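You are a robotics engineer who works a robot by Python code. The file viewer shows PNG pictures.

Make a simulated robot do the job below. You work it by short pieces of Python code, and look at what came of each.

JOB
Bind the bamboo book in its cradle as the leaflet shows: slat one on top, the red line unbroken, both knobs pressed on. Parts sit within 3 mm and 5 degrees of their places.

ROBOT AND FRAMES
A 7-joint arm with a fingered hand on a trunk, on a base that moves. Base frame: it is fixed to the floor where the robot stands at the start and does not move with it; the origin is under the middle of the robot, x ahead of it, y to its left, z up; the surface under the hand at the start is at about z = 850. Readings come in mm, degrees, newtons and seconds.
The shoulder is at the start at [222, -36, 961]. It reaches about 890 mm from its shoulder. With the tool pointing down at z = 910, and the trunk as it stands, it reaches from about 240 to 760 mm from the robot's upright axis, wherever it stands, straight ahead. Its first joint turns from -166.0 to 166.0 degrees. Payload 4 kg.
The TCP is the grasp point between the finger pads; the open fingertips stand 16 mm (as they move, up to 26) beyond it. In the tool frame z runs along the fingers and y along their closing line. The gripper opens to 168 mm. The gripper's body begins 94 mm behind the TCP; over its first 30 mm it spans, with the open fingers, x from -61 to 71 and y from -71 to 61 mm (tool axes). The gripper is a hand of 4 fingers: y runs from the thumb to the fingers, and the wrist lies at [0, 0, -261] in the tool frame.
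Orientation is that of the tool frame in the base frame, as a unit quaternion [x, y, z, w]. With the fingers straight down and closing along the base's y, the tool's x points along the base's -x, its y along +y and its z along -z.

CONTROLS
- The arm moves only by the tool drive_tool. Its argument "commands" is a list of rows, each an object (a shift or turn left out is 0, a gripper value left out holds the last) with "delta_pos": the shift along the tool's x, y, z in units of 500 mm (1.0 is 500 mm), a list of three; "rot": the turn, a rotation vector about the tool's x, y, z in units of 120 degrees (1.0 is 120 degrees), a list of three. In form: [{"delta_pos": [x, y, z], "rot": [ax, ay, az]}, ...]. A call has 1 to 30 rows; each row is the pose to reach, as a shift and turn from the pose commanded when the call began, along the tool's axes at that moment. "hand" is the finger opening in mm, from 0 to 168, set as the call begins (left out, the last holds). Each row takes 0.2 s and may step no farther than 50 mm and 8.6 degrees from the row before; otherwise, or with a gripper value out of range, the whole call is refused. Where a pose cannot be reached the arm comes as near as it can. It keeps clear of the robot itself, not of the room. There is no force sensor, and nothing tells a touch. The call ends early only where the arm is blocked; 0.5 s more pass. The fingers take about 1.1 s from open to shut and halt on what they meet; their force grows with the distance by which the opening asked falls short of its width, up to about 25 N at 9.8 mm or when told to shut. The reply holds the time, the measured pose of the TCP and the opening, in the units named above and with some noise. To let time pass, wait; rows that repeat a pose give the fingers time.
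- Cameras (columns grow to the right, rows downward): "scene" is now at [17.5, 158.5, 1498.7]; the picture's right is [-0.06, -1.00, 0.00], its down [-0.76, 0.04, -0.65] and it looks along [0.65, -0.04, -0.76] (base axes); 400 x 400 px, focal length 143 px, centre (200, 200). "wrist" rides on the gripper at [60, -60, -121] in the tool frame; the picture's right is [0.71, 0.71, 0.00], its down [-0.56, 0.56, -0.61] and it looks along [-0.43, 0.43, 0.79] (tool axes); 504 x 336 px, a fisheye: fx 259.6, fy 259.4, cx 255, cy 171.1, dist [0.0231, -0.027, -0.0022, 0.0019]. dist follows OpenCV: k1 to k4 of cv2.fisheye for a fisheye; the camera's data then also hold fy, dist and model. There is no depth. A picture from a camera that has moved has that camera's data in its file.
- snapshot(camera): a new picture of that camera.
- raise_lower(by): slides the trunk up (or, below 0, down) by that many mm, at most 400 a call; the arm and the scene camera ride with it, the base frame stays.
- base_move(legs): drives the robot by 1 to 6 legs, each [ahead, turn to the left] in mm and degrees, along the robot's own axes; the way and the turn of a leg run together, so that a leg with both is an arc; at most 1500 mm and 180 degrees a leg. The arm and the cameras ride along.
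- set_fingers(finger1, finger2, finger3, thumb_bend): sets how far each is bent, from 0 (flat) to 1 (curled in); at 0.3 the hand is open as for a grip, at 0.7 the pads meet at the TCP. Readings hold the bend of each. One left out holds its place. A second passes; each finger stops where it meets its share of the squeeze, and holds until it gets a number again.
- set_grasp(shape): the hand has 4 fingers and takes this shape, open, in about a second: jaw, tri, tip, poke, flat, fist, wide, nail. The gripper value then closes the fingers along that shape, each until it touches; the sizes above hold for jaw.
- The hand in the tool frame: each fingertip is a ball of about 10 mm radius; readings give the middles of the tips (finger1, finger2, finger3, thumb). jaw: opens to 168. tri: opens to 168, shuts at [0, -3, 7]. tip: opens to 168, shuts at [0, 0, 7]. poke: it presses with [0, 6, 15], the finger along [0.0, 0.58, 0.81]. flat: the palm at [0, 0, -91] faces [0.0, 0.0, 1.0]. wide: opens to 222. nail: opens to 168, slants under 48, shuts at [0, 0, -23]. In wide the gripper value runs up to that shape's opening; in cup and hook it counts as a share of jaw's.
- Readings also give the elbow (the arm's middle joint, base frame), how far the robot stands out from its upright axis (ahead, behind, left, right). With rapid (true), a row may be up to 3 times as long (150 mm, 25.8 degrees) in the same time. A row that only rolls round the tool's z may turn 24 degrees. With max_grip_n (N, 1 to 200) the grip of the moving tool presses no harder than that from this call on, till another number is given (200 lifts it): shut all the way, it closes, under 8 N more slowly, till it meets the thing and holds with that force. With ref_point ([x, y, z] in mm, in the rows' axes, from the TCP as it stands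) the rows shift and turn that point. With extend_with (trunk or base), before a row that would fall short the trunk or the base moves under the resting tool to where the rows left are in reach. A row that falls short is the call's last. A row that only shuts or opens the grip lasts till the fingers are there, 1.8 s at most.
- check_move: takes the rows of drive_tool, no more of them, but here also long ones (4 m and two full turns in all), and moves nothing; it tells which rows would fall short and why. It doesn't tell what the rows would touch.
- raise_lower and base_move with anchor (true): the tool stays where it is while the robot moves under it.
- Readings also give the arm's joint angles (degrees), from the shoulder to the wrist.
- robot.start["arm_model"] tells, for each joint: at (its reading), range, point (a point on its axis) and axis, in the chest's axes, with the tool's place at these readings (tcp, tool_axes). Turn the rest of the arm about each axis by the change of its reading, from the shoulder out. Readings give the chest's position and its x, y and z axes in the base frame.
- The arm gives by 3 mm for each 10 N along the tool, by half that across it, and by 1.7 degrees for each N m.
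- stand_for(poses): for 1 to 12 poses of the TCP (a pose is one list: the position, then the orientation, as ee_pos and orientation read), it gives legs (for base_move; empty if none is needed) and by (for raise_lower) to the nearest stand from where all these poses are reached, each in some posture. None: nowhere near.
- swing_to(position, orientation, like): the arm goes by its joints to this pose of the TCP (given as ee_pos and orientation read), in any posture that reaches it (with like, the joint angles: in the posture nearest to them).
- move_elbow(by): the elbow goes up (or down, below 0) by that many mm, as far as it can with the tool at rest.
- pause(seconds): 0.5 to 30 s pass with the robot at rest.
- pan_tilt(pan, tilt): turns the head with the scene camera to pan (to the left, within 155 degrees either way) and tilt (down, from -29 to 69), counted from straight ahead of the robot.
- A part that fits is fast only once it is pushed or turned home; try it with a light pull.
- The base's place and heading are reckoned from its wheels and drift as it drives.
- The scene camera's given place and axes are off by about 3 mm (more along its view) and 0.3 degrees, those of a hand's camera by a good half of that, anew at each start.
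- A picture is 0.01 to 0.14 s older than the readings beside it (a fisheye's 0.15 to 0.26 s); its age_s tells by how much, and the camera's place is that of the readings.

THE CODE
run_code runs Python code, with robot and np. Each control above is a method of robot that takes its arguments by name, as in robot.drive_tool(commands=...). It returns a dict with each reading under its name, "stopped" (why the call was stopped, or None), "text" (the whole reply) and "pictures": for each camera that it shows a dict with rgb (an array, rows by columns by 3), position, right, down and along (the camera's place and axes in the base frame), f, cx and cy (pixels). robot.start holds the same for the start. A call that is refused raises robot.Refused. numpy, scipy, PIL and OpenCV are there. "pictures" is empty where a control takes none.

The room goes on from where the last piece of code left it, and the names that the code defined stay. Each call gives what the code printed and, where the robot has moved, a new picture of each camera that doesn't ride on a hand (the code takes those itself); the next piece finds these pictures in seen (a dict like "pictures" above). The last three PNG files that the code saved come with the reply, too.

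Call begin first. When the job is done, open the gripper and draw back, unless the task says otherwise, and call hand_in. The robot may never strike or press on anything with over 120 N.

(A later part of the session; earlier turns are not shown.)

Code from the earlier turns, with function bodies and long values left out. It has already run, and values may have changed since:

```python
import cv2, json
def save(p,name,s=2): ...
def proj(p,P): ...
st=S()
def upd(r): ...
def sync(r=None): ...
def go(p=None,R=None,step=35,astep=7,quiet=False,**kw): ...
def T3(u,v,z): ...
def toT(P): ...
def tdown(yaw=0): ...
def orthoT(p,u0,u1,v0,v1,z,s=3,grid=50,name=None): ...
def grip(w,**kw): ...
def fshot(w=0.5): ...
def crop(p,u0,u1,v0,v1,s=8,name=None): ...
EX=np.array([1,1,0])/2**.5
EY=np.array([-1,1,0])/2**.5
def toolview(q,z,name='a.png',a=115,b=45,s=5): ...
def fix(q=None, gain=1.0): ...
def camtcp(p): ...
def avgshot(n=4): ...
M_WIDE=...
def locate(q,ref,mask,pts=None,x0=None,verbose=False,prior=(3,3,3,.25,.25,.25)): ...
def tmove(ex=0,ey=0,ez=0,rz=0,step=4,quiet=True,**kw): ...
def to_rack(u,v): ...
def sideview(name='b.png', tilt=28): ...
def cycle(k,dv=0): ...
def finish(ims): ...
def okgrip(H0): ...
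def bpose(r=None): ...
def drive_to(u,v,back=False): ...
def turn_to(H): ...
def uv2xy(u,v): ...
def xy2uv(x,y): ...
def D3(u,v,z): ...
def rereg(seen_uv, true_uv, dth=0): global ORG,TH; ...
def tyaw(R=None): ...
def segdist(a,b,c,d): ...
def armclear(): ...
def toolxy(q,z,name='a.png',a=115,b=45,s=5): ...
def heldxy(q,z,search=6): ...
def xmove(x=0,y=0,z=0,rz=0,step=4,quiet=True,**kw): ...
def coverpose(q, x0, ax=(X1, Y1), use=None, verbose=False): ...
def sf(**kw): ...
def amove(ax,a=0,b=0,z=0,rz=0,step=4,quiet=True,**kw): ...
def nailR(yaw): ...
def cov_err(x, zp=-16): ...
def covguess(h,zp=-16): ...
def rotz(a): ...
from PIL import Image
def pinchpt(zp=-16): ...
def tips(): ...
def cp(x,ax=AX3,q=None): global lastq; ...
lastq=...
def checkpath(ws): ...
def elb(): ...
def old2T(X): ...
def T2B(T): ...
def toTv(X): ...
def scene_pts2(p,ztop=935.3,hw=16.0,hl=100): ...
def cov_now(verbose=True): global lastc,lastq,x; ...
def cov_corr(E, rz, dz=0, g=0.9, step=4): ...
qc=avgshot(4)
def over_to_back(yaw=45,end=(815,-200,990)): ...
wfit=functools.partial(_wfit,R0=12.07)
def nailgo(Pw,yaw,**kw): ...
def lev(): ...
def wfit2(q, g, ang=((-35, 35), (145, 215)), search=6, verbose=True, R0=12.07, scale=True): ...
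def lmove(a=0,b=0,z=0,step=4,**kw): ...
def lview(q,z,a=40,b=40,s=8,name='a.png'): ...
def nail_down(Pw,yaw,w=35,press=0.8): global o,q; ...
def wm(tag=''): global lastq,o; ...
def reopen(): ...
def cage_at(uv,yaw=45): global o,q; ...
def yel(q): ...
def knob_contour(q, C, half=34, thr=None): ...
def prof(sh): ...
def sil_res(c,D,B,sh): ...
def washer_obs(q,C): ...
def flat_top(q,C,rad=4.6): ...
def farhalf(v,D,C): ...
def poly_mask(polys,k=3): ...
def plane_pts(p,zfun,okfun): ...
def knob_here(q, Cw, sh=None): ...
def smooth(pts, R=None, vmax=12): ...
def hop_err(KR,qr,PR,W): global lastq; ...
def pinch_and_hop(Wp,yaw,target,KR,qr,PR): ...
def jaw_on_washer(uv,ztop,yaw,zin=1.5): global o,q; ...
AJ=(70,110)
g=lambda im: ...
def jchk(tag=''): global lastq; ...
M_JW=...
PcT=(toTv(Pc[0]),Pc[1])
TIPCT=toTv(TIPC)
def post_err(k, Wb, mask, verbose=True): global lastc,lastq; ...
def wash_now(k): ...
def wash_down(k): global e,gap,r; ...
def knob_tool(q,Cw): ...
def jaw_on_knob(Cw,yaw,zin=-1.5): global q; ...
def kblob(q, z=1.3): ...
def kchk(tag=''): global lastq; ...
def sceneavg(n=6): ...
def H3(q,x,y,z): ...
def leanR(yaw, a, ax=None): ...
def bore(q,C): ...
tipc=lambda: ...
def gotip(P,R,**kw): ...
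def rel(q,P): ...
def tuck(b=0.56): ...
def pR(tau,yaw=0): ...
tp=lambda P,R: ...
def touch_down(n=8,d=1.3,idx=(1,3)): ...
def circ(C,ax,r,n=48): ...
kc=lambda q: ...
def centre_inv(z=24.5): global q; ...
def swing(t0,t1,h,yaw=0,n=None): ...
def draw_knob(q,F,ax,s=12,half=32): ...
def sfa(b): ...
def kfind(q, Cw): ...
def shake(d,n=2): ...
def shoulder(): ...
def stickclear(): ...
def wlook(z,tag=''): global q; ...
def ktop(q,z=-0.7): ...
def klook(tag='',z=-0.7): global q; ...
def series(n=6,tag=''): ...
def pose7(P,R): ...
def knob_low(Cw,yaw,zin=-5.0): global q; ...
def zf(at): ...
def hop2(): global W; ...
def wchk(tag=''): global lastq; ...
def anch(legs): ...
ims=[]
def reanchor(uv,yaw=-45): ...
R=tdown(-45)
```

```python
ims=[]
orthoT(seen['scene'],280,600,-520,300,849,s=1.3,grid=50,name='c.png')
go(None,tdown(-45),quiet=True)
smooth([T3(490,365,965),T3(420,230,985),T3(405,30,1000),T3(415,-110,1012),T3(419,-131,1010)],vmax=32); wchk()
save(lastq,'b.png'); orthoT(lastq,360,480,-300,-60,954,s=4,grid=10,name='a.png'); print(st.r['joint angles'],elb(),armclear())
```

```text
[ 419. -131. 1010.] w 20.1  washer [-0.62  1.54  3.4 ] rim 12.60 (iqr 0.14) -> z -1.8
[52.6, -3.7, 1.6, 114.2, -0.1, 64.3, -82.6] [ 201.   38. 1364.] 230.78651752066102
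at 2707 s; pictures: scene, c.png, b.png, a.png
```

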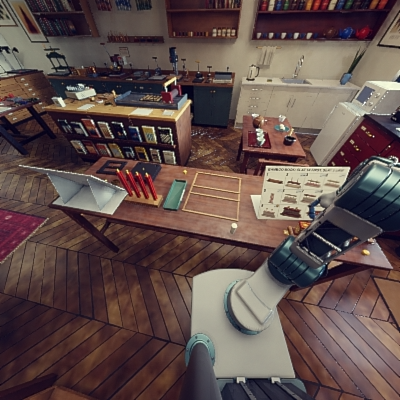

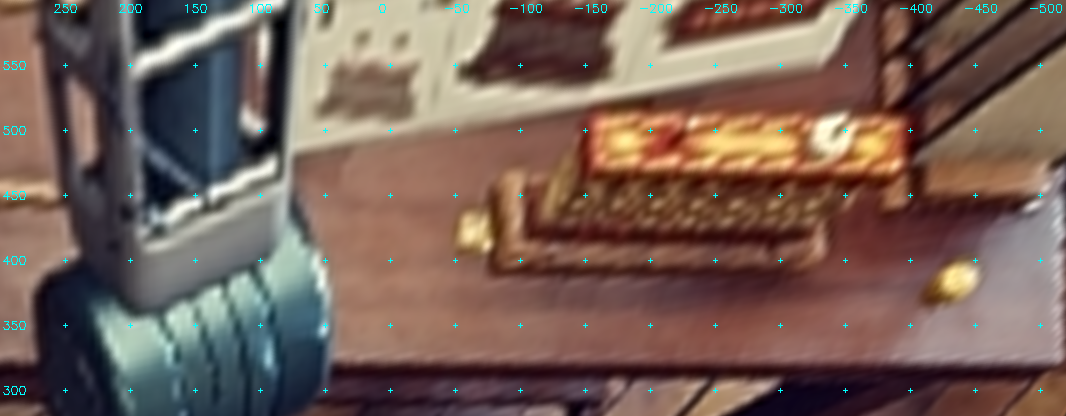

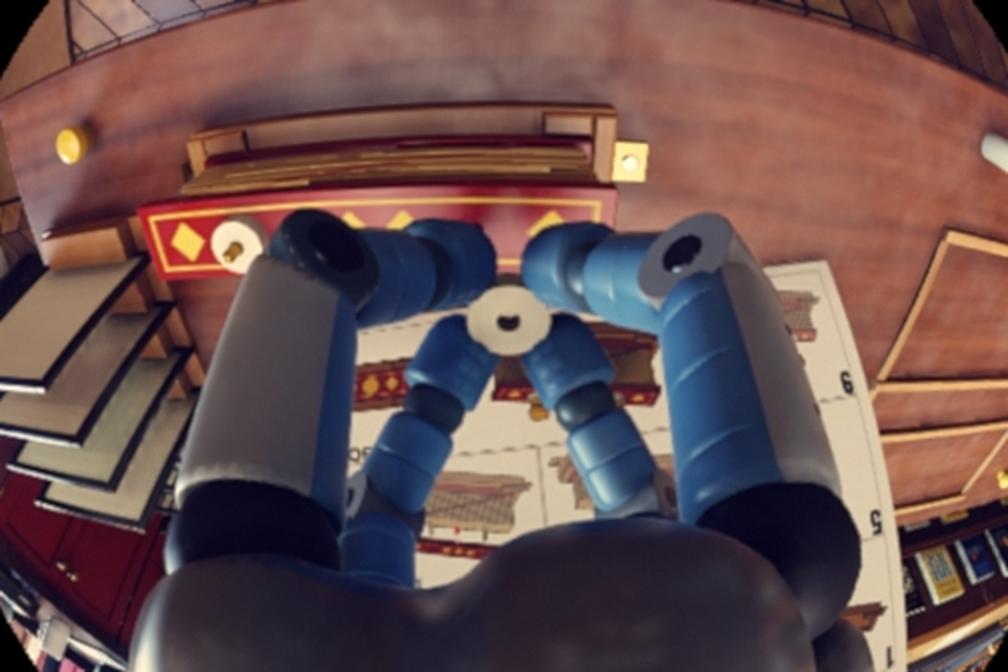

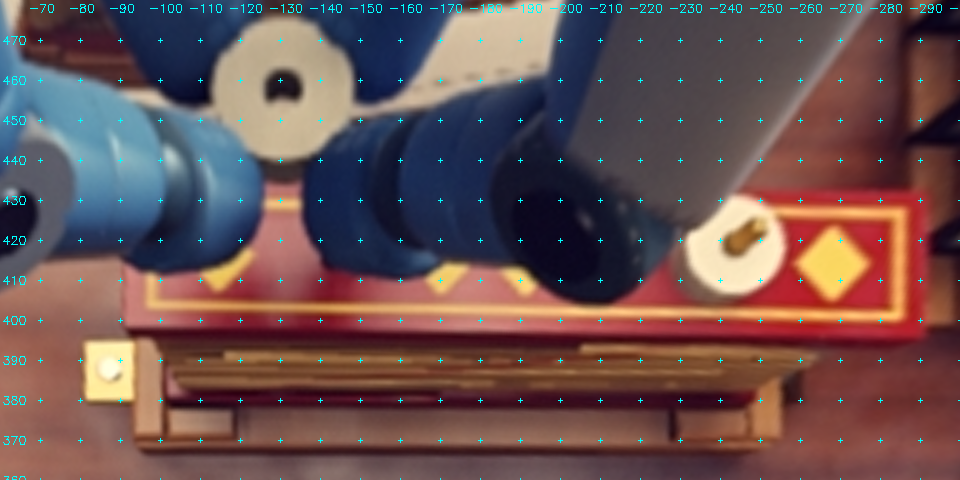

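```python
rereg((419,-244),(419.1,-231.1),-1.2)
def reg_cradle(q,mask):
    for it in range(2):
        c=locate(q,qc,mask,(T2B(PcT[0]),PcT[1]),verbose=True,prior=(6,6,3,.3,.3,1.5))
        dR=(c['R']*q['R'].inv()).as_rotvec(); print('   dR',np.degrees(dR),'dp',toT(camtcp(c))-toT(camtcp(q)))
        rereg(tuple(toT(camtcp(q))[:2]),tuple(toT(camtcp(c))[:2]),-np.degrees(dR[2]))
    return c
c=reg_cradle(lastq,M_JW); print(bpose(),toT(st.p))
go(T3(419.4,-131.1,998),tdown(-45),step=6,quiet=True)
WB=np.array([-0.55,0.3,10.6])
def wash_now(k):
    e,gap=post_err(k,WB,M_JW); r=wfit(lastq,[WB[0],WB[1],WB[2]-9],ang=AJ,search=3,verbose=False); print('  washer',None if r is None else r[0][:2],st.r['width']); return e,gap,r
e,gap,r=wash_now(0); save(lastq,'b.png'); Image.fromarray(g(crop(lastq,215,295,100,190,s=9))).save('a.png')
```

```text
corr [ 1.97  2.48  0.06 -0.04 -0.03 -0.98] cc 0.865 n 10977 sd [0.07 0.2  0.07 0.03 0.02 0.02]
   dR [-0.04 -0.03 -0.98] dp [1.54 1.26 0.12]
  corr [-0.07  0.11  0.06 -0.04 -0.03 -0.  ] cc 0.865 n 10976 sd [0.07 0.2  0.07 0.03 0.02 0.02]
   dR [-0.04 -0.03 -0.  ] dp [-0.    0.02  0.12]
(np.float64(-23.0), np.float64(176.0), np.float64(11.4)) [ 418.26 -116.86 1010.  ]
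  cc 0.87 corr [-0.4 -1.   0.6  0.  -0.1  0. ] e [ 0.97 -0.14] gap 26.3  washer [-0.62  0.2 ] 20.2
at 2709 s; pictures: scene, b.png, a.png
```

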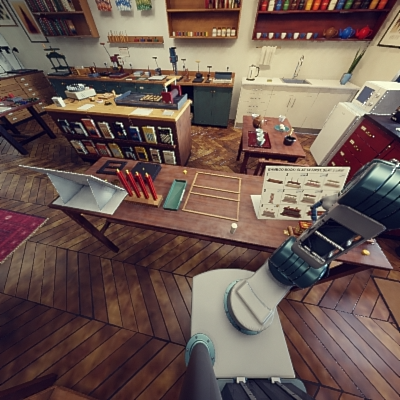

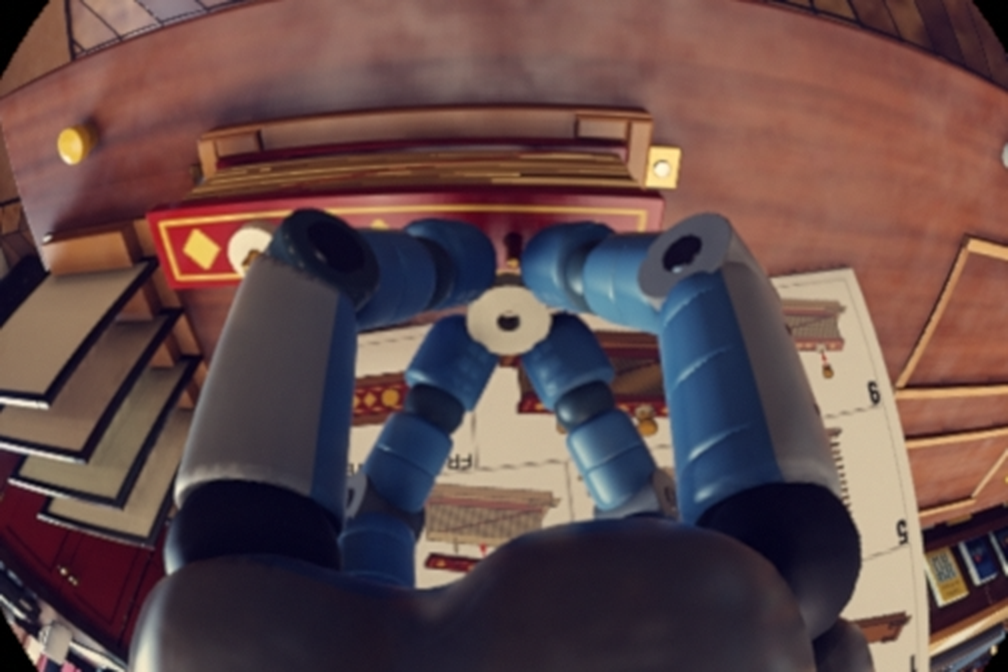

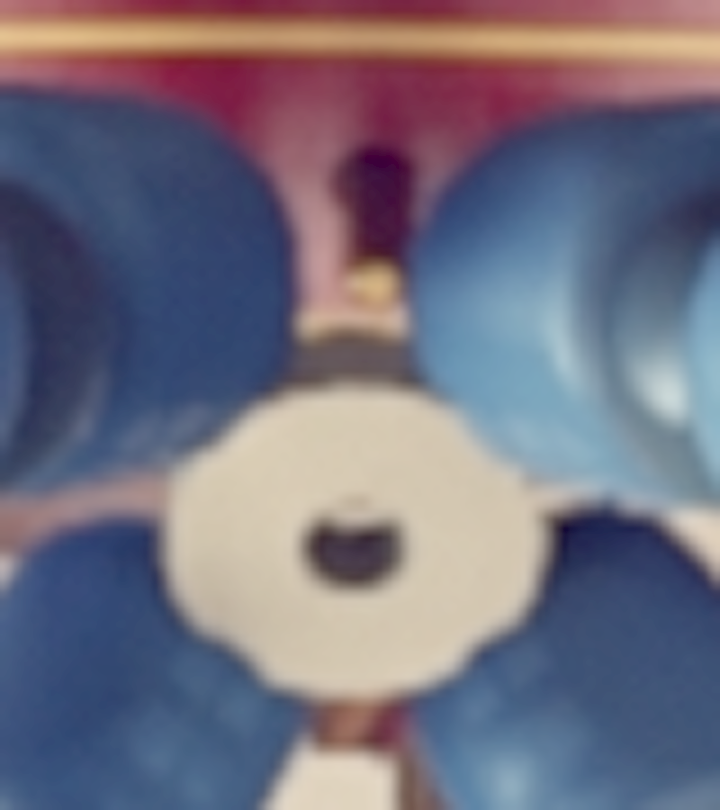

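```python
WB=np.array([-0.6,-0.2,10.0]); e,gap,r=wash_now(0)
for i in range(9):
    dz=min(10,gap-3) if abs(gap-3)>0.8 else 0
    if dz==0 and np.linalg.norm(e)<0.55: break
    tmove(e[0]*.8,e[1]*.8,dz,step=3); e,gap,r=wash_now(0)
Image.fromarray(g(crop(lastq,215,295,100,190,s=9))).save('b.png')
```

```text
cc 0.87 corr [-0.3 -0.9  0.6  0.  -0.1  0.1] e [0.91 0.34] gap 26.9  washer [-0.72 -0.13] 20.2
  cc 0.89 corr [ 1.1 -0.7 -0.2  0.   0.1  0.1] e [-1.61  0.94] gap 15.4  washer [-0.69 -0.1 ] 20.1
  cc 0.90 corr [-0.5 -0.1  0.1 -0.1 -0.   0.1] e [ 1.52 -0.24] gap 6.2  washer [-0.65 -0.17] 19.6
  cc 0.90 corr [-0.7 -1.4 -0.6 -0.1 -0.1  0.1] e [-0.15 -0.48] gap 3.6  washer [-0.74 -0.1 ] 19.6
at 2714 s; pictures: scene, b.png
```

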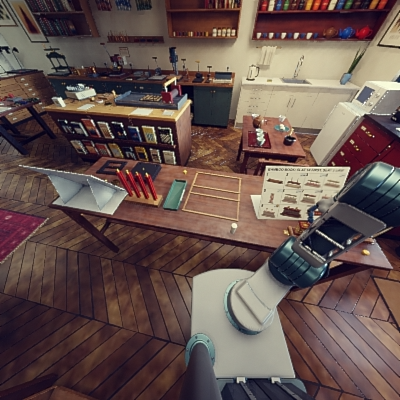

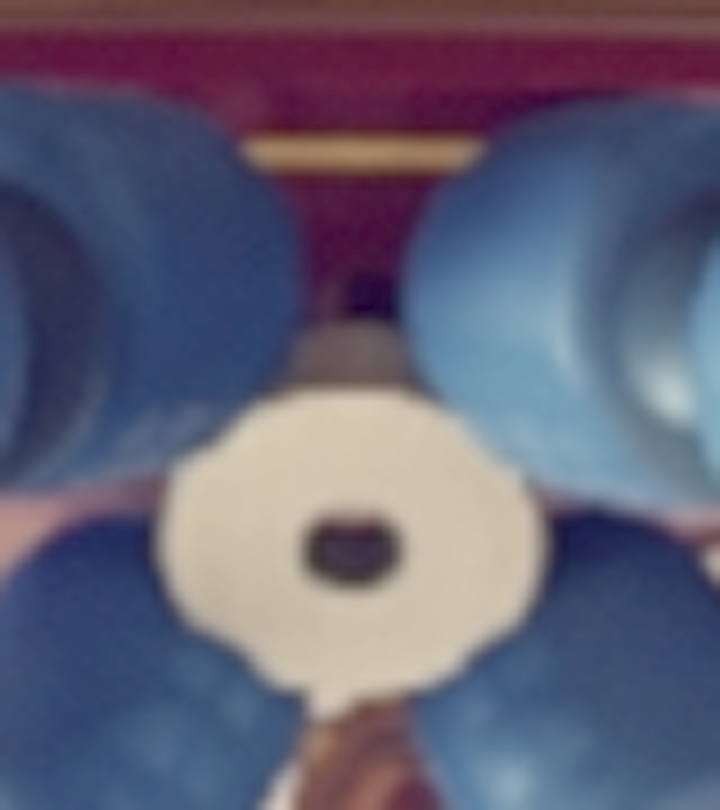

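```python
q=avgshot(4); c=locate(q,qc,M_JW,(T2B(PcT[0]),PcT[1]),verbose=True)
def overlay(c,items,box=(225,285,105,175),s=14,gam=0.45):
    u0,u1,v0,v1=box; f=c.get('rgbf',c['rgb']).astype(np.float32)[v0:v1,u0:u1]; im=cv2.resize(np.clip(255*(f/255.)**gam,0,255).astype(np.uint8),None,fx=s,fy=s,interpolation=cv2.INTER_CUBIC); im2=im.copy()
    an=np.arange(36)*np.pi/18
    for P,r_,col in items:
        uv=(proj(c,P+r_*np.stack([np.cos(an),np.sin(an),0*an],1))-[u0,v0]+0.5)*s
        for p in uv: cv2.circle(im2,(int(p[0]),int(p[1])),1,col,-1)
    return np.hstack([im,im2])
tp=T2B(TIPCT[0]); Wc=camtcp(c)+c['R'].apply(EX*WB[0]+EY*WB[1]+[0,0,1.0])
Image.fromarray(overlay(c,[(tp,3,(0,255,255)),(tp-[0,0,16.6],3.2,(0,255,0)),(Wc,3.4,(255,0,0)),(Wc,12,(255,0,0)),(Wc-[0,0,9],12,(255,128,0))],s=12)).save('a.png')
```

```text
corr [-0.73 -1.69 -0.62 -0.09 -0.07  0.1 ] cc 0.869 n 10783 sd [0.06 0.11 0.06 0.02 0.02 0.01]
at 2715 s; pictures: scene, a.png
```

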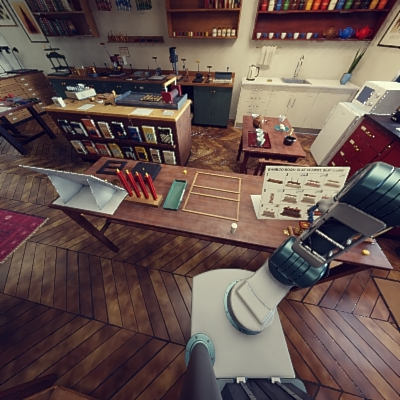

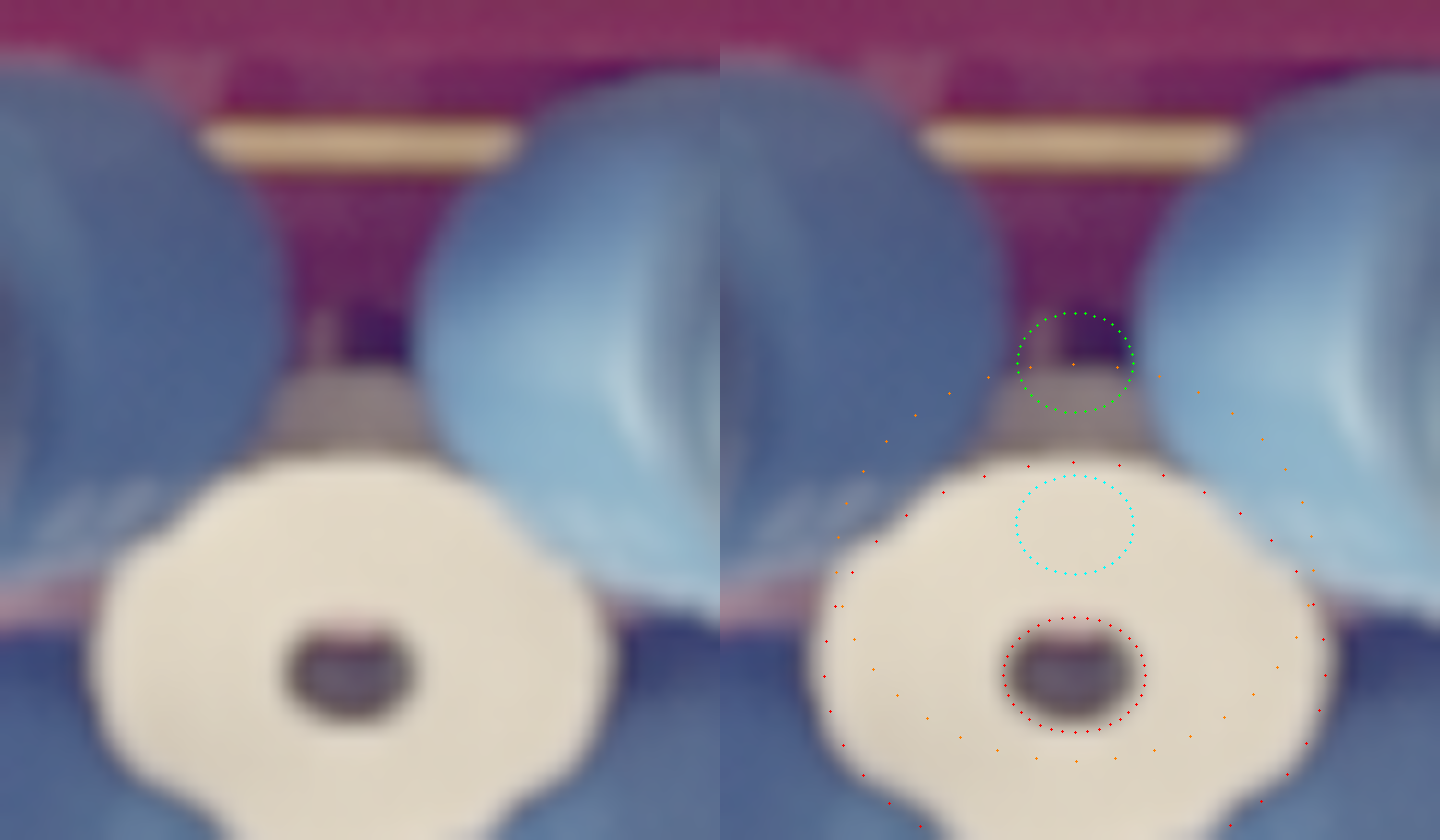

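```python
def wash_down(k,end=-6.5):
    global e,gap,r
    w0=r[0][:2].copy(); ims=[]
    for i in range(8):
        d=min(2.2,gap-end)
        if d<0.7: break
        ee=np.clip(e,-1,1)*0.7; tmove(ee[0],ee[1],d,step=1.5); e,gap,r=wash_now(k); ims.append(toolview(lastq,1.0,None,a=16,b=16,s=7))
        if gap>-5 and (r is None or np.abs(r[0][:2]-w0).max()>1.0): print('washer pushed'); break
    Image.fromarray(np.hstack(ims)).save('a.png')
wash_down(0)
```

```text
cc 0.88 corr [-0.5 -0.6 -0.2 -0.  -0.1  0.1] e [-0.07  0.  ] gap 0.2  washer [-0.72 -0.15] 19.7
  cc 0.89 corr [-0.4 -1.2 -0.4 -0.2 -0.   0.2] e [-0.98 -0.55] gap -0.8  washer [-0.64 -0.2 ] 18.8
  cc 0.85 corr [ 0.6 -0.9  0.  -0.1 -0.1  0. ] e [0.5  0.22] gap -4.1  washer [-0.37 -0.06] 19.9
  cc 0.88 corr [ 0.5 -0.6 -0.3 -0.1  0.1  0.1] e [-0.05  0.5 ] gap -6.8  washer [-0.36 -0.09] 20.0
at 2720 s; pictures: scene, a.png
```

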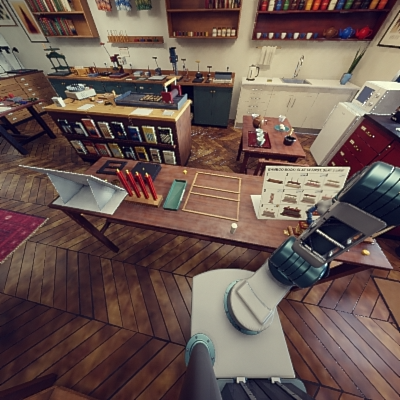

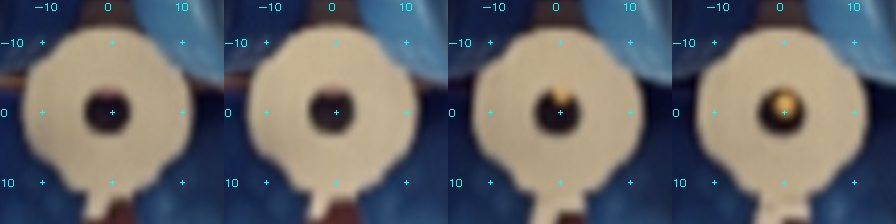

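```python
go(st.p+[0,0,0.8],quiet=True); grip(36,max_grip_n=10); upd(robot.pause(seconds=0.8)); go(st.p+[0,0,35],step=8,quiet=True)
upd(robot.set_grasp(shape='wide')); go(T3(425,-181,990),tdown(-45),step=10,quiet=True)
qe=avgshot(4); save(qe,'b.png'); ce=locate(qe,qc,M_WIDE,(T2B(PcT[0]),PcT[1]),verbose=True)
for k in (0,1):
    w=washer_obs(ce,T2B(TIPCT[k])-[0,0,7.6]); print(None if w is None else toT(w+ce['position']))
Image.fromarray(np.hstack([orthoT(ce,400,440,v-20,v+20,954.4,s=12,grid=5) for v in (-131,-231)])).save('a.png')
```

```text
corr [-0.07 -2.19 -0.04  0.08 -0.03  0.1 ] cc 0.914 n 31239 sd [0.03 0.07 0.05 0.01 0.01 0.01]
[ 419.34 -130.48  952.34]
[ 418.73 -230.92  953.64]
at 2727 s; pictures: scene, b.png, a.png
```

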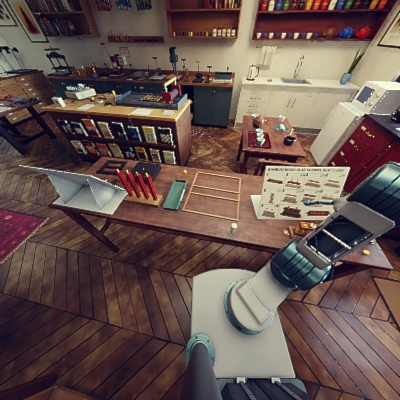

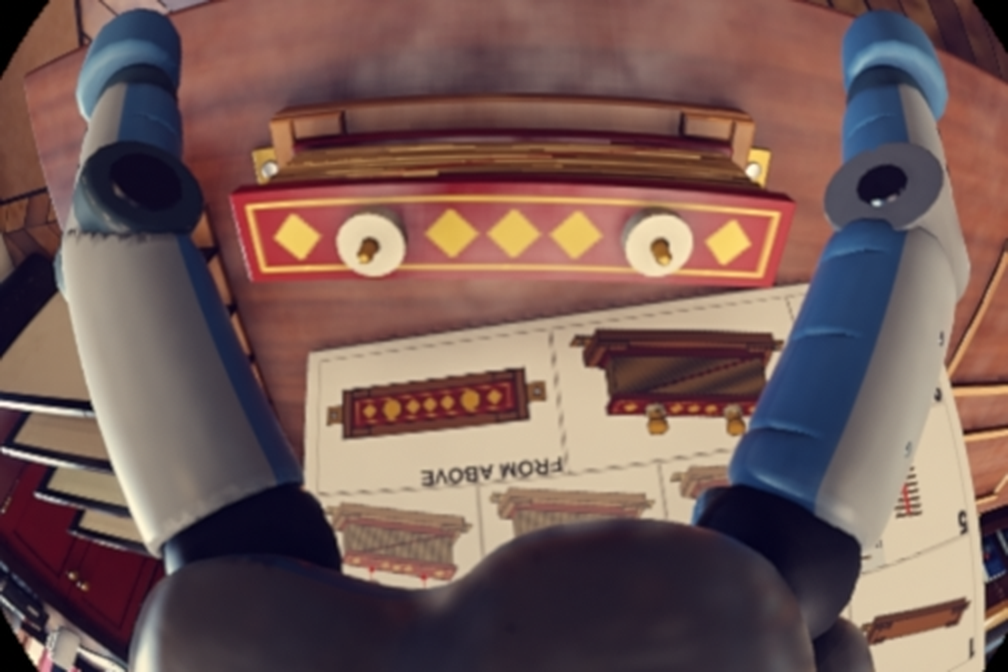

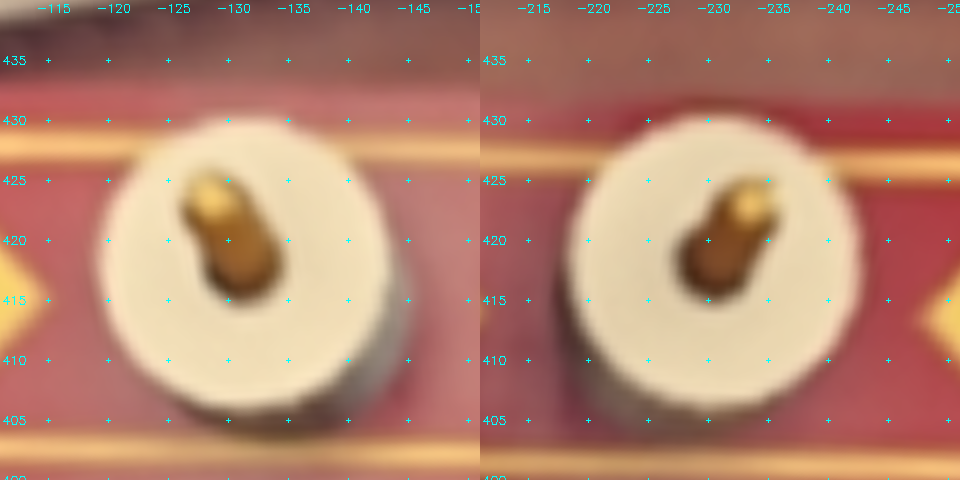

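```python
go(st.p+[0,0,30],step=10,quiet=True); upd(robot.set_grasp(shape='jaw')); grip(44,max_grip_n=200)
R=tdown(-45); checkpath([(T3(375,-380,1020),R),(T3(362,-412,940),R),(T3(362,-412,868),R)])
smooth([T3(375,-370,1020),T3(360,-412,960)],vmax=25); q=avgshot(2); fix(q,0.7); save(q,'b.png')
orthoT(q,320,480,-480,-340,870,s=4,grid=10,name='a.png'); print(st.r['joint angles'],elb())
```

```text
every row is in reach
fingertips at the last pose, as now bent (base frame): [[333.0, -415.0, 861.0], [376.0, -423.0, 861.0], [368.0, -466.0, 861.0], [325.0, -458.0, 861.0]]
[71.1, 3.0, 49.4, 52.7, -0.1, 78.0, -107.8] [ 228. -157. 1247.]
at 2736 s; pictures: scene, b.png, a.png
```

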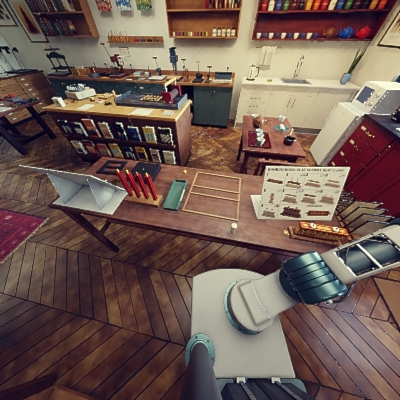

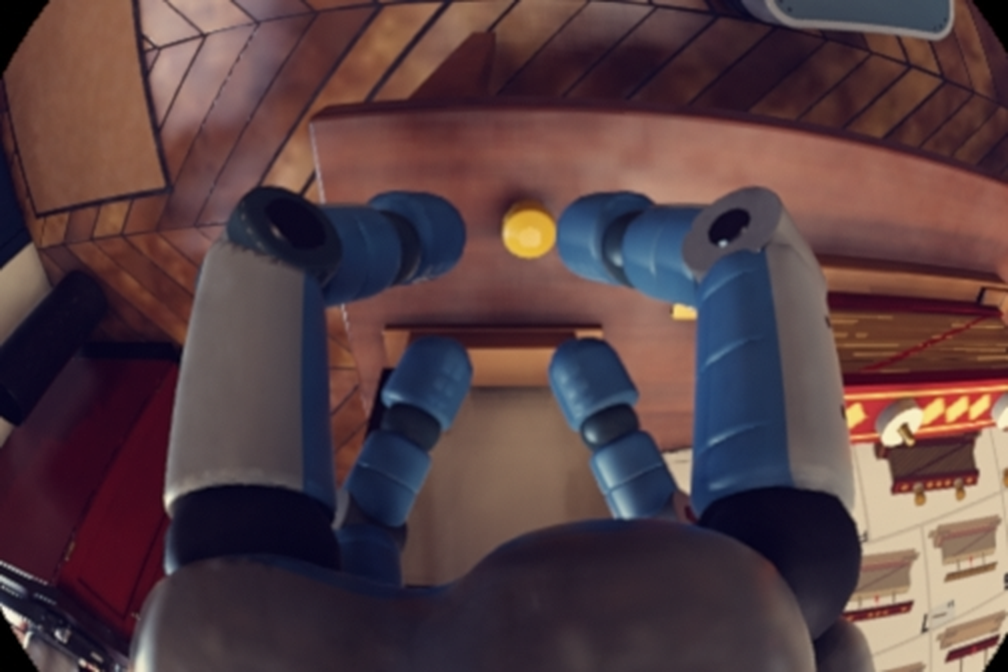

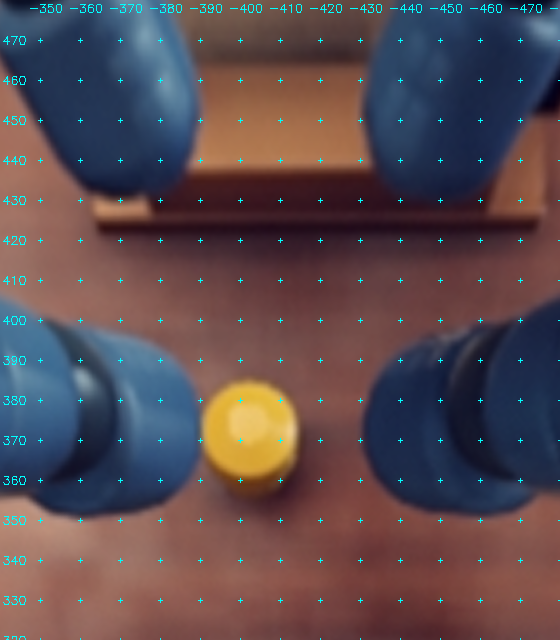

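```python
KA=knob_here(q,T3(373,-402,849)); o=knob_low(KA,-45)
qk0=avgshot(4); o0,_=knob_tool(qk0,KA); ims=[kc(qk0)]
sfa(0.635); sfa(0.665); klook('shut',-5); go(st.p+[0,0,4],step=1.5,quiet=True); klook('lift',-5); qk1=avgshot(4)
Image.fromarray(np.hstack(ims)).save('a.png')
Image.fromarray(np.hstack([g(crop(x,225,285,120,190,s=12)) for x in (qk0,qk1)])).save('b.png')
```

```text
knob top in tool [-0.29 -0.73 39.63] foot [ 372.85 -401.91  849.83]
  knob top in tool [ 0.02 -0.14 17.73] foot [ 372.77 -401.96  850.13]
  knob top in tool [-0.32 -0.16  6.78] foot [ 372.7  -400.39  850.38]
  knob top in tool [-0.04 -1.55 -2.22] foot [ 371.35 -400.94  850.58]
  knob top in tool [ 0.85  1.85 -1.3 ] foot [ 372.52 -401.17  850.56]
  knob top in tool [ 0.86  2.19 -0.78] foot [ 372.96 -401.14  850.03]
  knob top in tool [-0.43 -0.43 -4.67] foot [ 372.76 -402.91  850.43]
[ 372.25 -401.71  870.32] [ 372.5  -402.32  870.3 ]
  knob top in tool [-0.42 -0.22 -4.38] foot [ 372.97 -402.89  850.13]
shut [ 372.3 -401.7  870.3] top [ 0.28 -1.7  -5.  ]  w 11.5 bend [0.65, 0.65, 0.65, 0.66] [[18.5, 0.0, 7.5], [0.0, 19.0, 8.1], [-19.2, -1.0, 7.1], [-0.1, -18.0, 7.2]] dz meas-cmd 1.1
lift [ 372.3 -401.7  874.3] top [ 0.35 -1.77 -5.  ]  w 11.3 bend [0.65, 0.65, 0.65, 0.66] [[18.5, 0.0, 7.5], [0.0, 19.0, 8.1], [-19.2, -1.0, 7.1], [-0.1, -18.0, 7.2]] dz meas-cmd -0.3
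at 2752 s; pictures: scene, a.png, b.png
```

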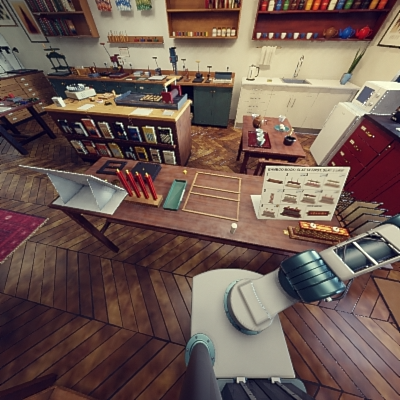

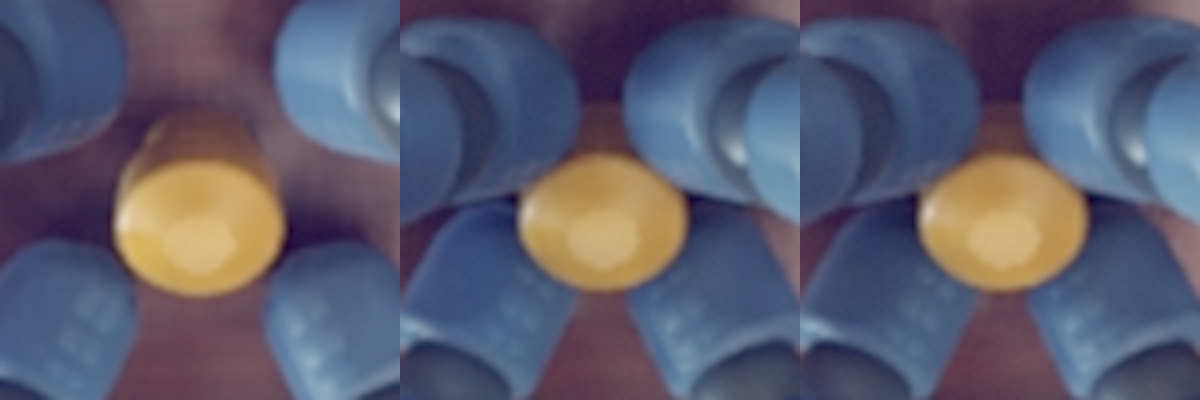

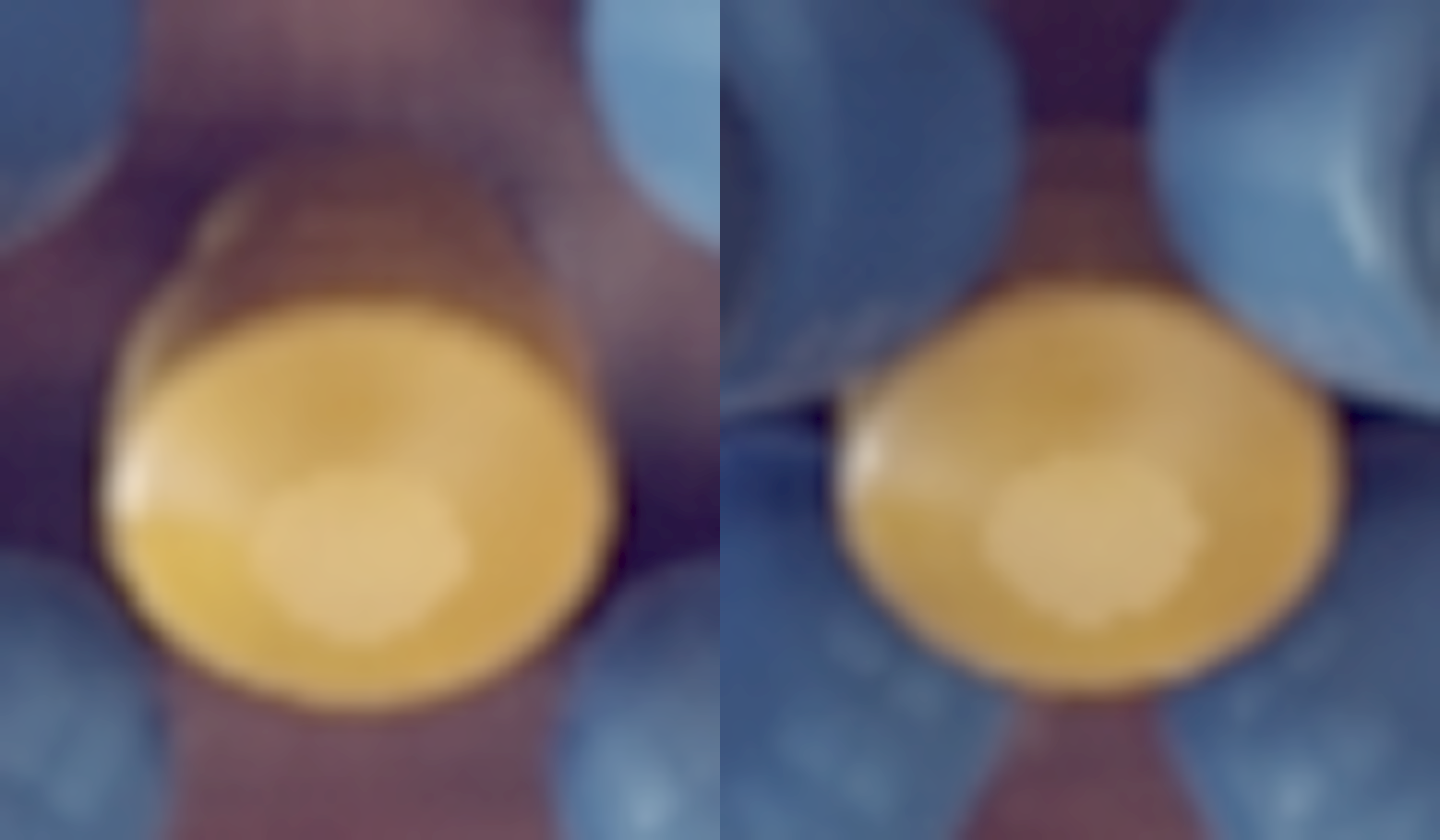

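```python
def kshift(q,ref,verbose=True):
    # picture shift of the held knob's rim and of its flat top against a reference (mm across the view)
    G=lambda p: cv2.resize((lambda f:(f[...,0]+f[...,1]-1.5*f[...,2]))(p.get('rgbf',p['rgb']).astype(np.float32))[135:190,225:285],None,fx=6,fy=6,interpolation=cv2.INTER_CUBIC)
    a,b=G(ref),G(q); T=a[36:288,36:324]; m=cv2.matchTemplate(b,T,cv2.TM_CCOEFF_NORMED); i=np.unravel_index(m.argmax(),m.shape)
    d=(np.array([i[1],i[0]])-36)/6*0.55
    if verbose: print('  knob shift',np.round(d,2),'cc %.2f'%m.max(),'w',st.r['width'])
    return d,m.max()
ims=[]
smooth([st.p+[0,0,25]],vmax=10); q=fshot(); ims.append(kc(q)); d,cc=kshift(q,qk1)
assert cc>0.8 and np.abs(d).max()<1.5
smooth([T3(372,-395,985),T3(395,-320,1012),T3(419.1,-231.1,1006)],vmax=20); q=avgshot(3); ims.append(kc(q)); d,cc=kshift(q,qk1); tips()
KBASE=np.array([0.1,-0.2,22.1]); e,gap=post_err(1,KBASE,M_JW)
Image.fromarray(np.hstack(ims)).save('a.png'); Image.fromarray(np.hstack([g(crop(x,225,285,105,190,s=10)) for x in (qk1,q)])).save('b.png')
```

```text
knob shift [0. 0.] cc 1.00 w 11.3
  knob shift [-0.18  0.18] cc 0.97 w 11.4
  w 11.4 bend [0.65, 0.65, 0.65, 0.66] [[18.5, 0.0, 7.5], [0.0, 19.0, 8.1], [-19.2, -1.0, 7.1], [-0.1, -18.0, 7.2]] dz meas-cmd 0.0
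  cc 0.91 corr [-1.1 -2.5 -0.3  0.1 -0.1 -0.1] e [3.02 0.61] gap 21.6
at 2759 s; pictures: scene, a.png, b.png
```

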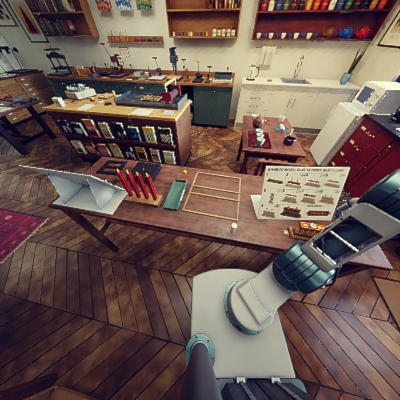

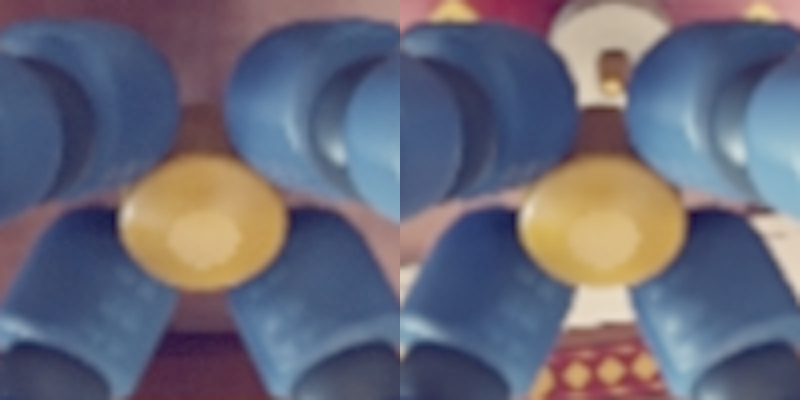

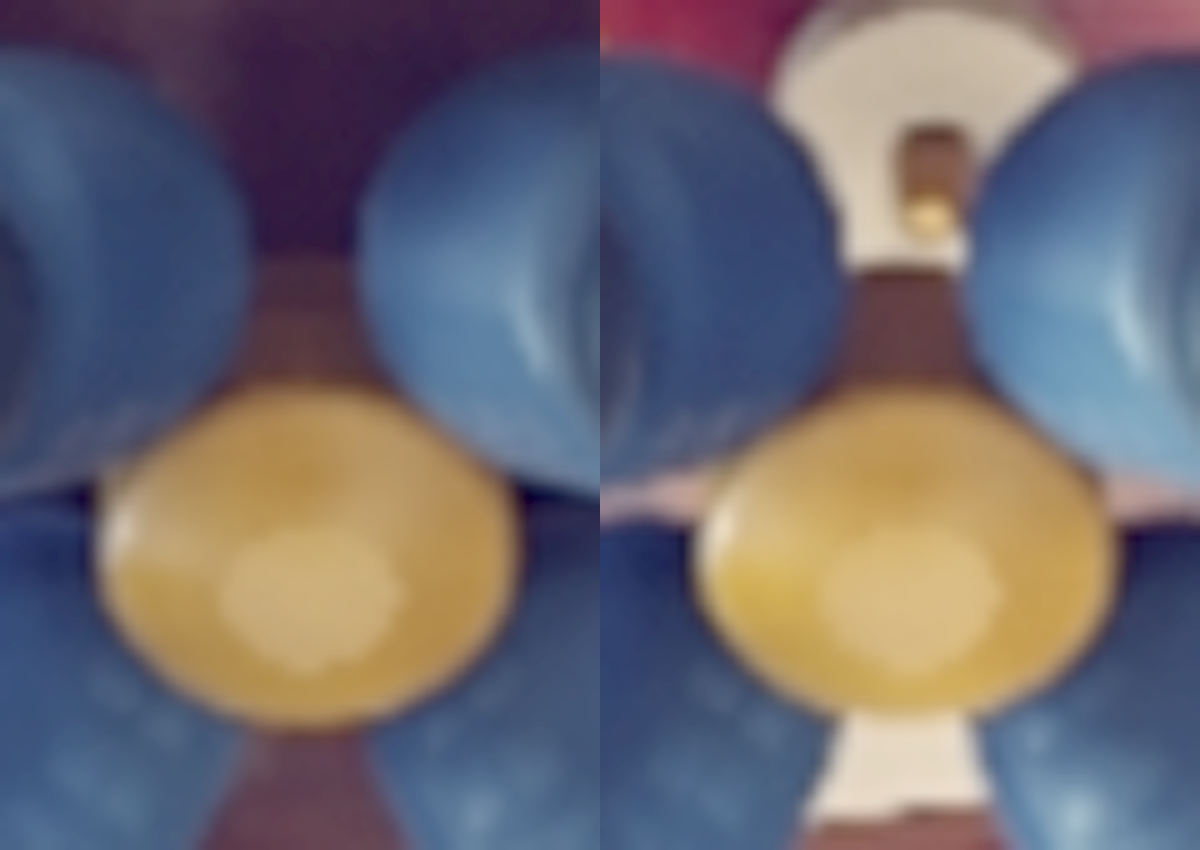

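```python
def knob_now(k):
    e,gap=post_err(k,KBASE,M_JW); d,cc=kshift(lastq,qk1); return e,gap,d,cc
def knob_hover(k):
    global e,gap,d,cc
    e,gap,d,cc=knob_now(k)
    for i in range(10):
        dz=min(10,gap-3) if abs(gap-3)>0.9 else 0
        if dz==0 and np.linalg.norm(e)<0.6: break
        tmove(e[0]*.7,e[1]*.7,dz,step=3); e,gap,d,cc=knob_now(k)
def knob_down(k,end=-7.0):
    global e,gap,d,cc
    d0=d.copy(); ims=[kc(lastq)]
    for i in range(8):
        s=min(1.8,gap-end)
        if s<0.6: break
        ee=np.clip(e,-1,1)*0.6; tmove(ee[0],ee[1],s,step=1.5); e,gap,d,cc=knob_now(k); ims.append(kc(lastq))
        if cc<0.8 or np.abs(d-d0).max()>0.7: print('knob pushed'); break
    Image.fromarray(np.hstack([cv2.resize(x[60:330,80:330],None,fx=.9,fy=.9) for x in ims])).save('a.png')
knob_hover(1); Image.fromarray(g(crop(lastq,225,285,105,190,s=10))).save('b.png')
if np.linalg.norm(e)<0.8 and cc>0.85: knob_down(1)
```

```text
cc 0.91 corr [-1.1 -2.5 -0.5  0.1 -0.1 -0.1] e [3.   0.62] gap 21.6  knob shift [-0.18  0.18] cc 0.97 w 11.4
  cc 0.91 corr [-0.1 -1.5 -0.4  0.1 -0.2  0.1] e [ 0.1  -0.32] gap 11.1  knob shift [-0.09  0.18] cc 0.97 w 11.4
  cc 0.92 corr [ 0.9 -3.2 -0.5  0.2 -0.   0. ] e [-0.8  -0.09] gap 3.3  knob shift [-0.18  0.09] cc 0.97 w 11.4
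  cc 0.92 corr [ 0.9 -3.2 -0.4  0.2  0.   0. ] e [-0.76 -0.07] gap 3.4  knob shift [-0.18  0.09] cc 0.97 w 11.4
  cc 0.92 corr [ 0.5 -3.1 -2.   0.1  0.  -0.1] e [ 0.49 -0.25] gap 3.2  knob shift [-0.18  0.09] cc 0.97 w 11.4
  cc 0.91 corr [ 0.3 -2.5 -0.9 -0.   0.  -0.1] e [ 0.88 -1.54] gap 1.3  knob shift [-0.18  0.18] cc 0.97 w 11.4
  cc 0.91 corr [ 0.9 -2.  -0.7  0.1  0.  -0. ] e [-0.69  0.12] gap -0.7  knob shift [-0.18  0.18] cc 0.97 w 11.4
  cc 0.93 corr [-0.5 -2.4 -0.6  0.1  0.1 -0.1] e [0.1  0.41] gap -2.9  knob shift [-0.18  0.09] cc 0.97 w 11.4
  cc 0.92 corr [ 0.7 -4.1 -0.8  0.   0.   0. ] e [0.33 0.21] gap -4.7  knob shift [-0.09  0.18] cc 0.97 w 11.4
  cc 0.92 corr [-1.2 -2.5 -1.8 -0.1 -0.1 -0.1] e [ 0.27 -0.07] gap -5.6  knob shift [-0.18  0.18] cc 0.97 w 11.4
  cc 0.91 corr [ 0.8 -2.8 -1.3  0.  -0.1 -0. ] e [ 0.78 -0.47] gap -6.6  knob shift [-0.09  0.09] cc 0.98 w 11.4
at 2771 s; pictures: scene, b.png, a.png
```

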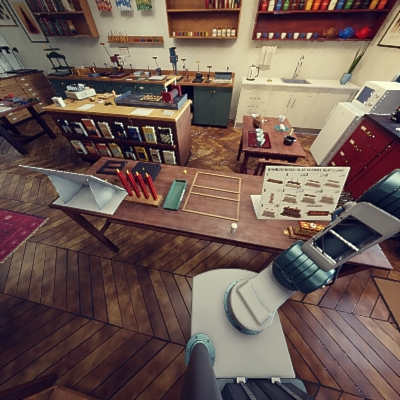

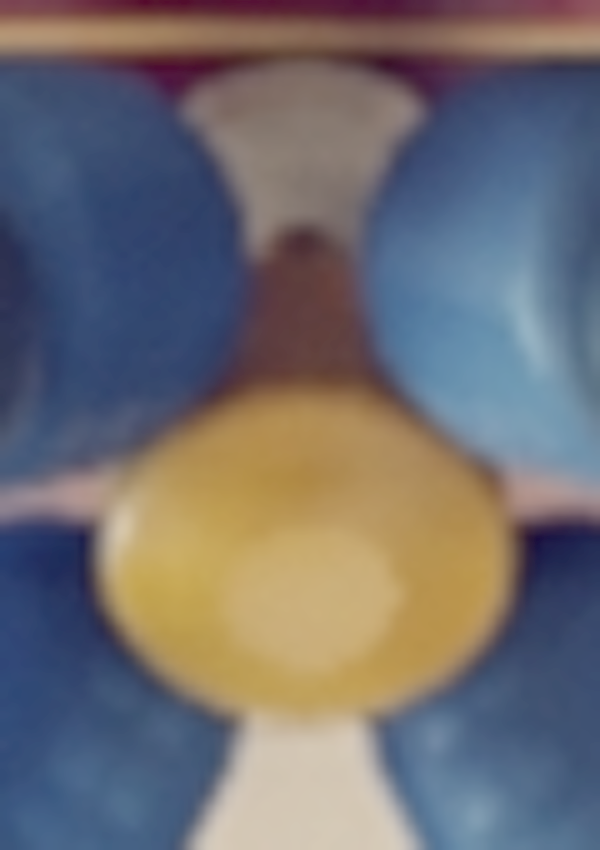

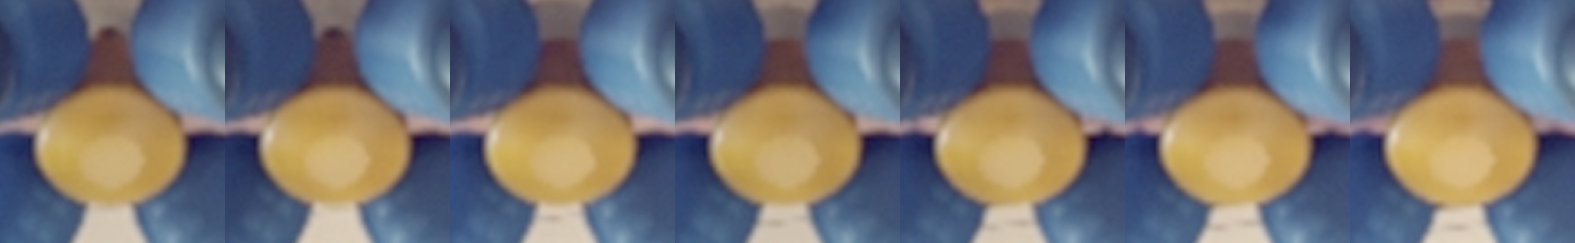

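```python
ims=[]
for i in range(3):
    tmove(np.clip(e[0],-1,1)*.5,np.clip(e[1],-1,1)*.5,1.0,step=1); e,gap,d,cc=knob_now(1); ims.append(kc(lastq)); print('   cmd z %.1f meas %.1f'%(st.p[2],st.mp[2]))
    if abs(d[1])>0.6 or gap<-9: break
Image.fromarray(np.hstack(ims)).save('a.png'); tips()
```

```text
cc 0.91 corr [-0.7 -1.1 -1.5 -0.1 -0.1  0. ] e [ 0.14 -0.35] gap -7.6  knob shift [-0.09  0.09] cc 0.98 w 11.4
   cmd z 976.5 meas 976.9
  cc 0.91 corr [-0.1 -2.2 -0.9  0.1 -0.1  0. ] e [ 0.24 -0.27] gap -8.5  knob shift [-0.09  0.09] cc 0.98 w 11.4
   cmd z 975.5 meas 977.3
  cc 0.91 corr [-2.1 -2.  -1.7 -0.   0.1 -0. ] e [0.3  0.57] gap -8.5  knob shift [-0.28  0.18] cc 0.98 w 11.3
   cmd z 974.5 meas 977.6
  w 11.3 bend [0.65, 0.65, 0.65, 0.66] [[18.8, -0.6, 7.0], [0.0, 19.0, 8.1], [-19.2, -1.0, 7.1], [-0.1, -18.0, 7.2]] dz meas-cmd 3.1
at 2774 s; pictures: scene, a.png
```

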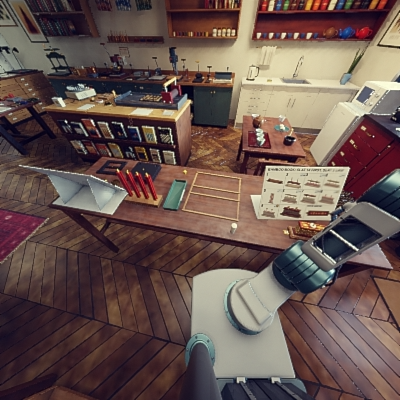

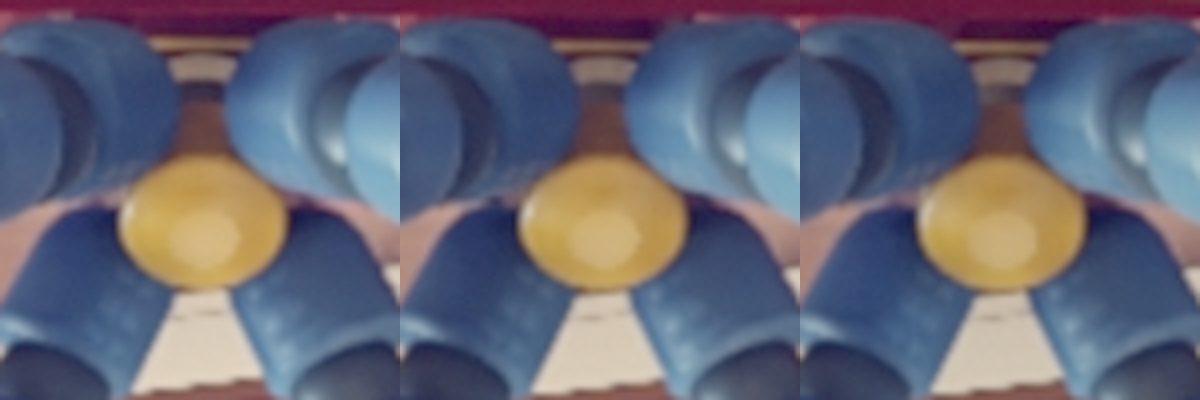

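```python
ims=[]
for z in (977.3,978.8,980.3):
    go(np.r_[st.p[:2],z],step=1,quiet=True); e,gap,d,cc=knob_now(1); ims.append(kc(lastq)); print('   cmd z %.1f meas %.1f cam %.1f'%(st.p[2],st.mp[2],camtcp(lastq)[2]))
Image.fromarray(np.hstack(ims)).save('a.png'); tips(); save(lastq,'b.png')
```

```text
cc 0.92 corr [-0.  -1.8 -2.1  0.  -0.1  0. ] e [-0.13 -0.3 ] gap -8.2  knob shift [-0.28  0.55] cc 0.98 w 11.7
   cmd z 977.3 meas 977.7 cam 977.9
  cc 0.91 corr [-0.2 -2.3 -1.5 -0.1 -0.1 -0.1] e [ 0.09 -0.16] gap -7.6  knob shift [-0.09  0.37] cc 0.98 w 11.7
   cmd z 978.8 meas 977.4 cam 977.8
  cc 0.91 corr [-1.1 -2.5 -1.5 -0.1 -0.2 -0.1] e [-0.29 -0.03] gap -6.0  knob shift [0.   0.37] cc 0.98 w 11.7
   cmd z 980.3 meas 979.0 cam 979.4
  w 11.7 bend [0.65, 0.65, 0.65, 0.66] [[18.8, -0.6, 7.0], [-0.6, 20.2, 6.8], [-19.2, -1.0, 7.1], [-0.5, -18.2, 6.9]] dz meas-cmd -1.3
at 2778 s; pictures: scene, a.png, b.png
```

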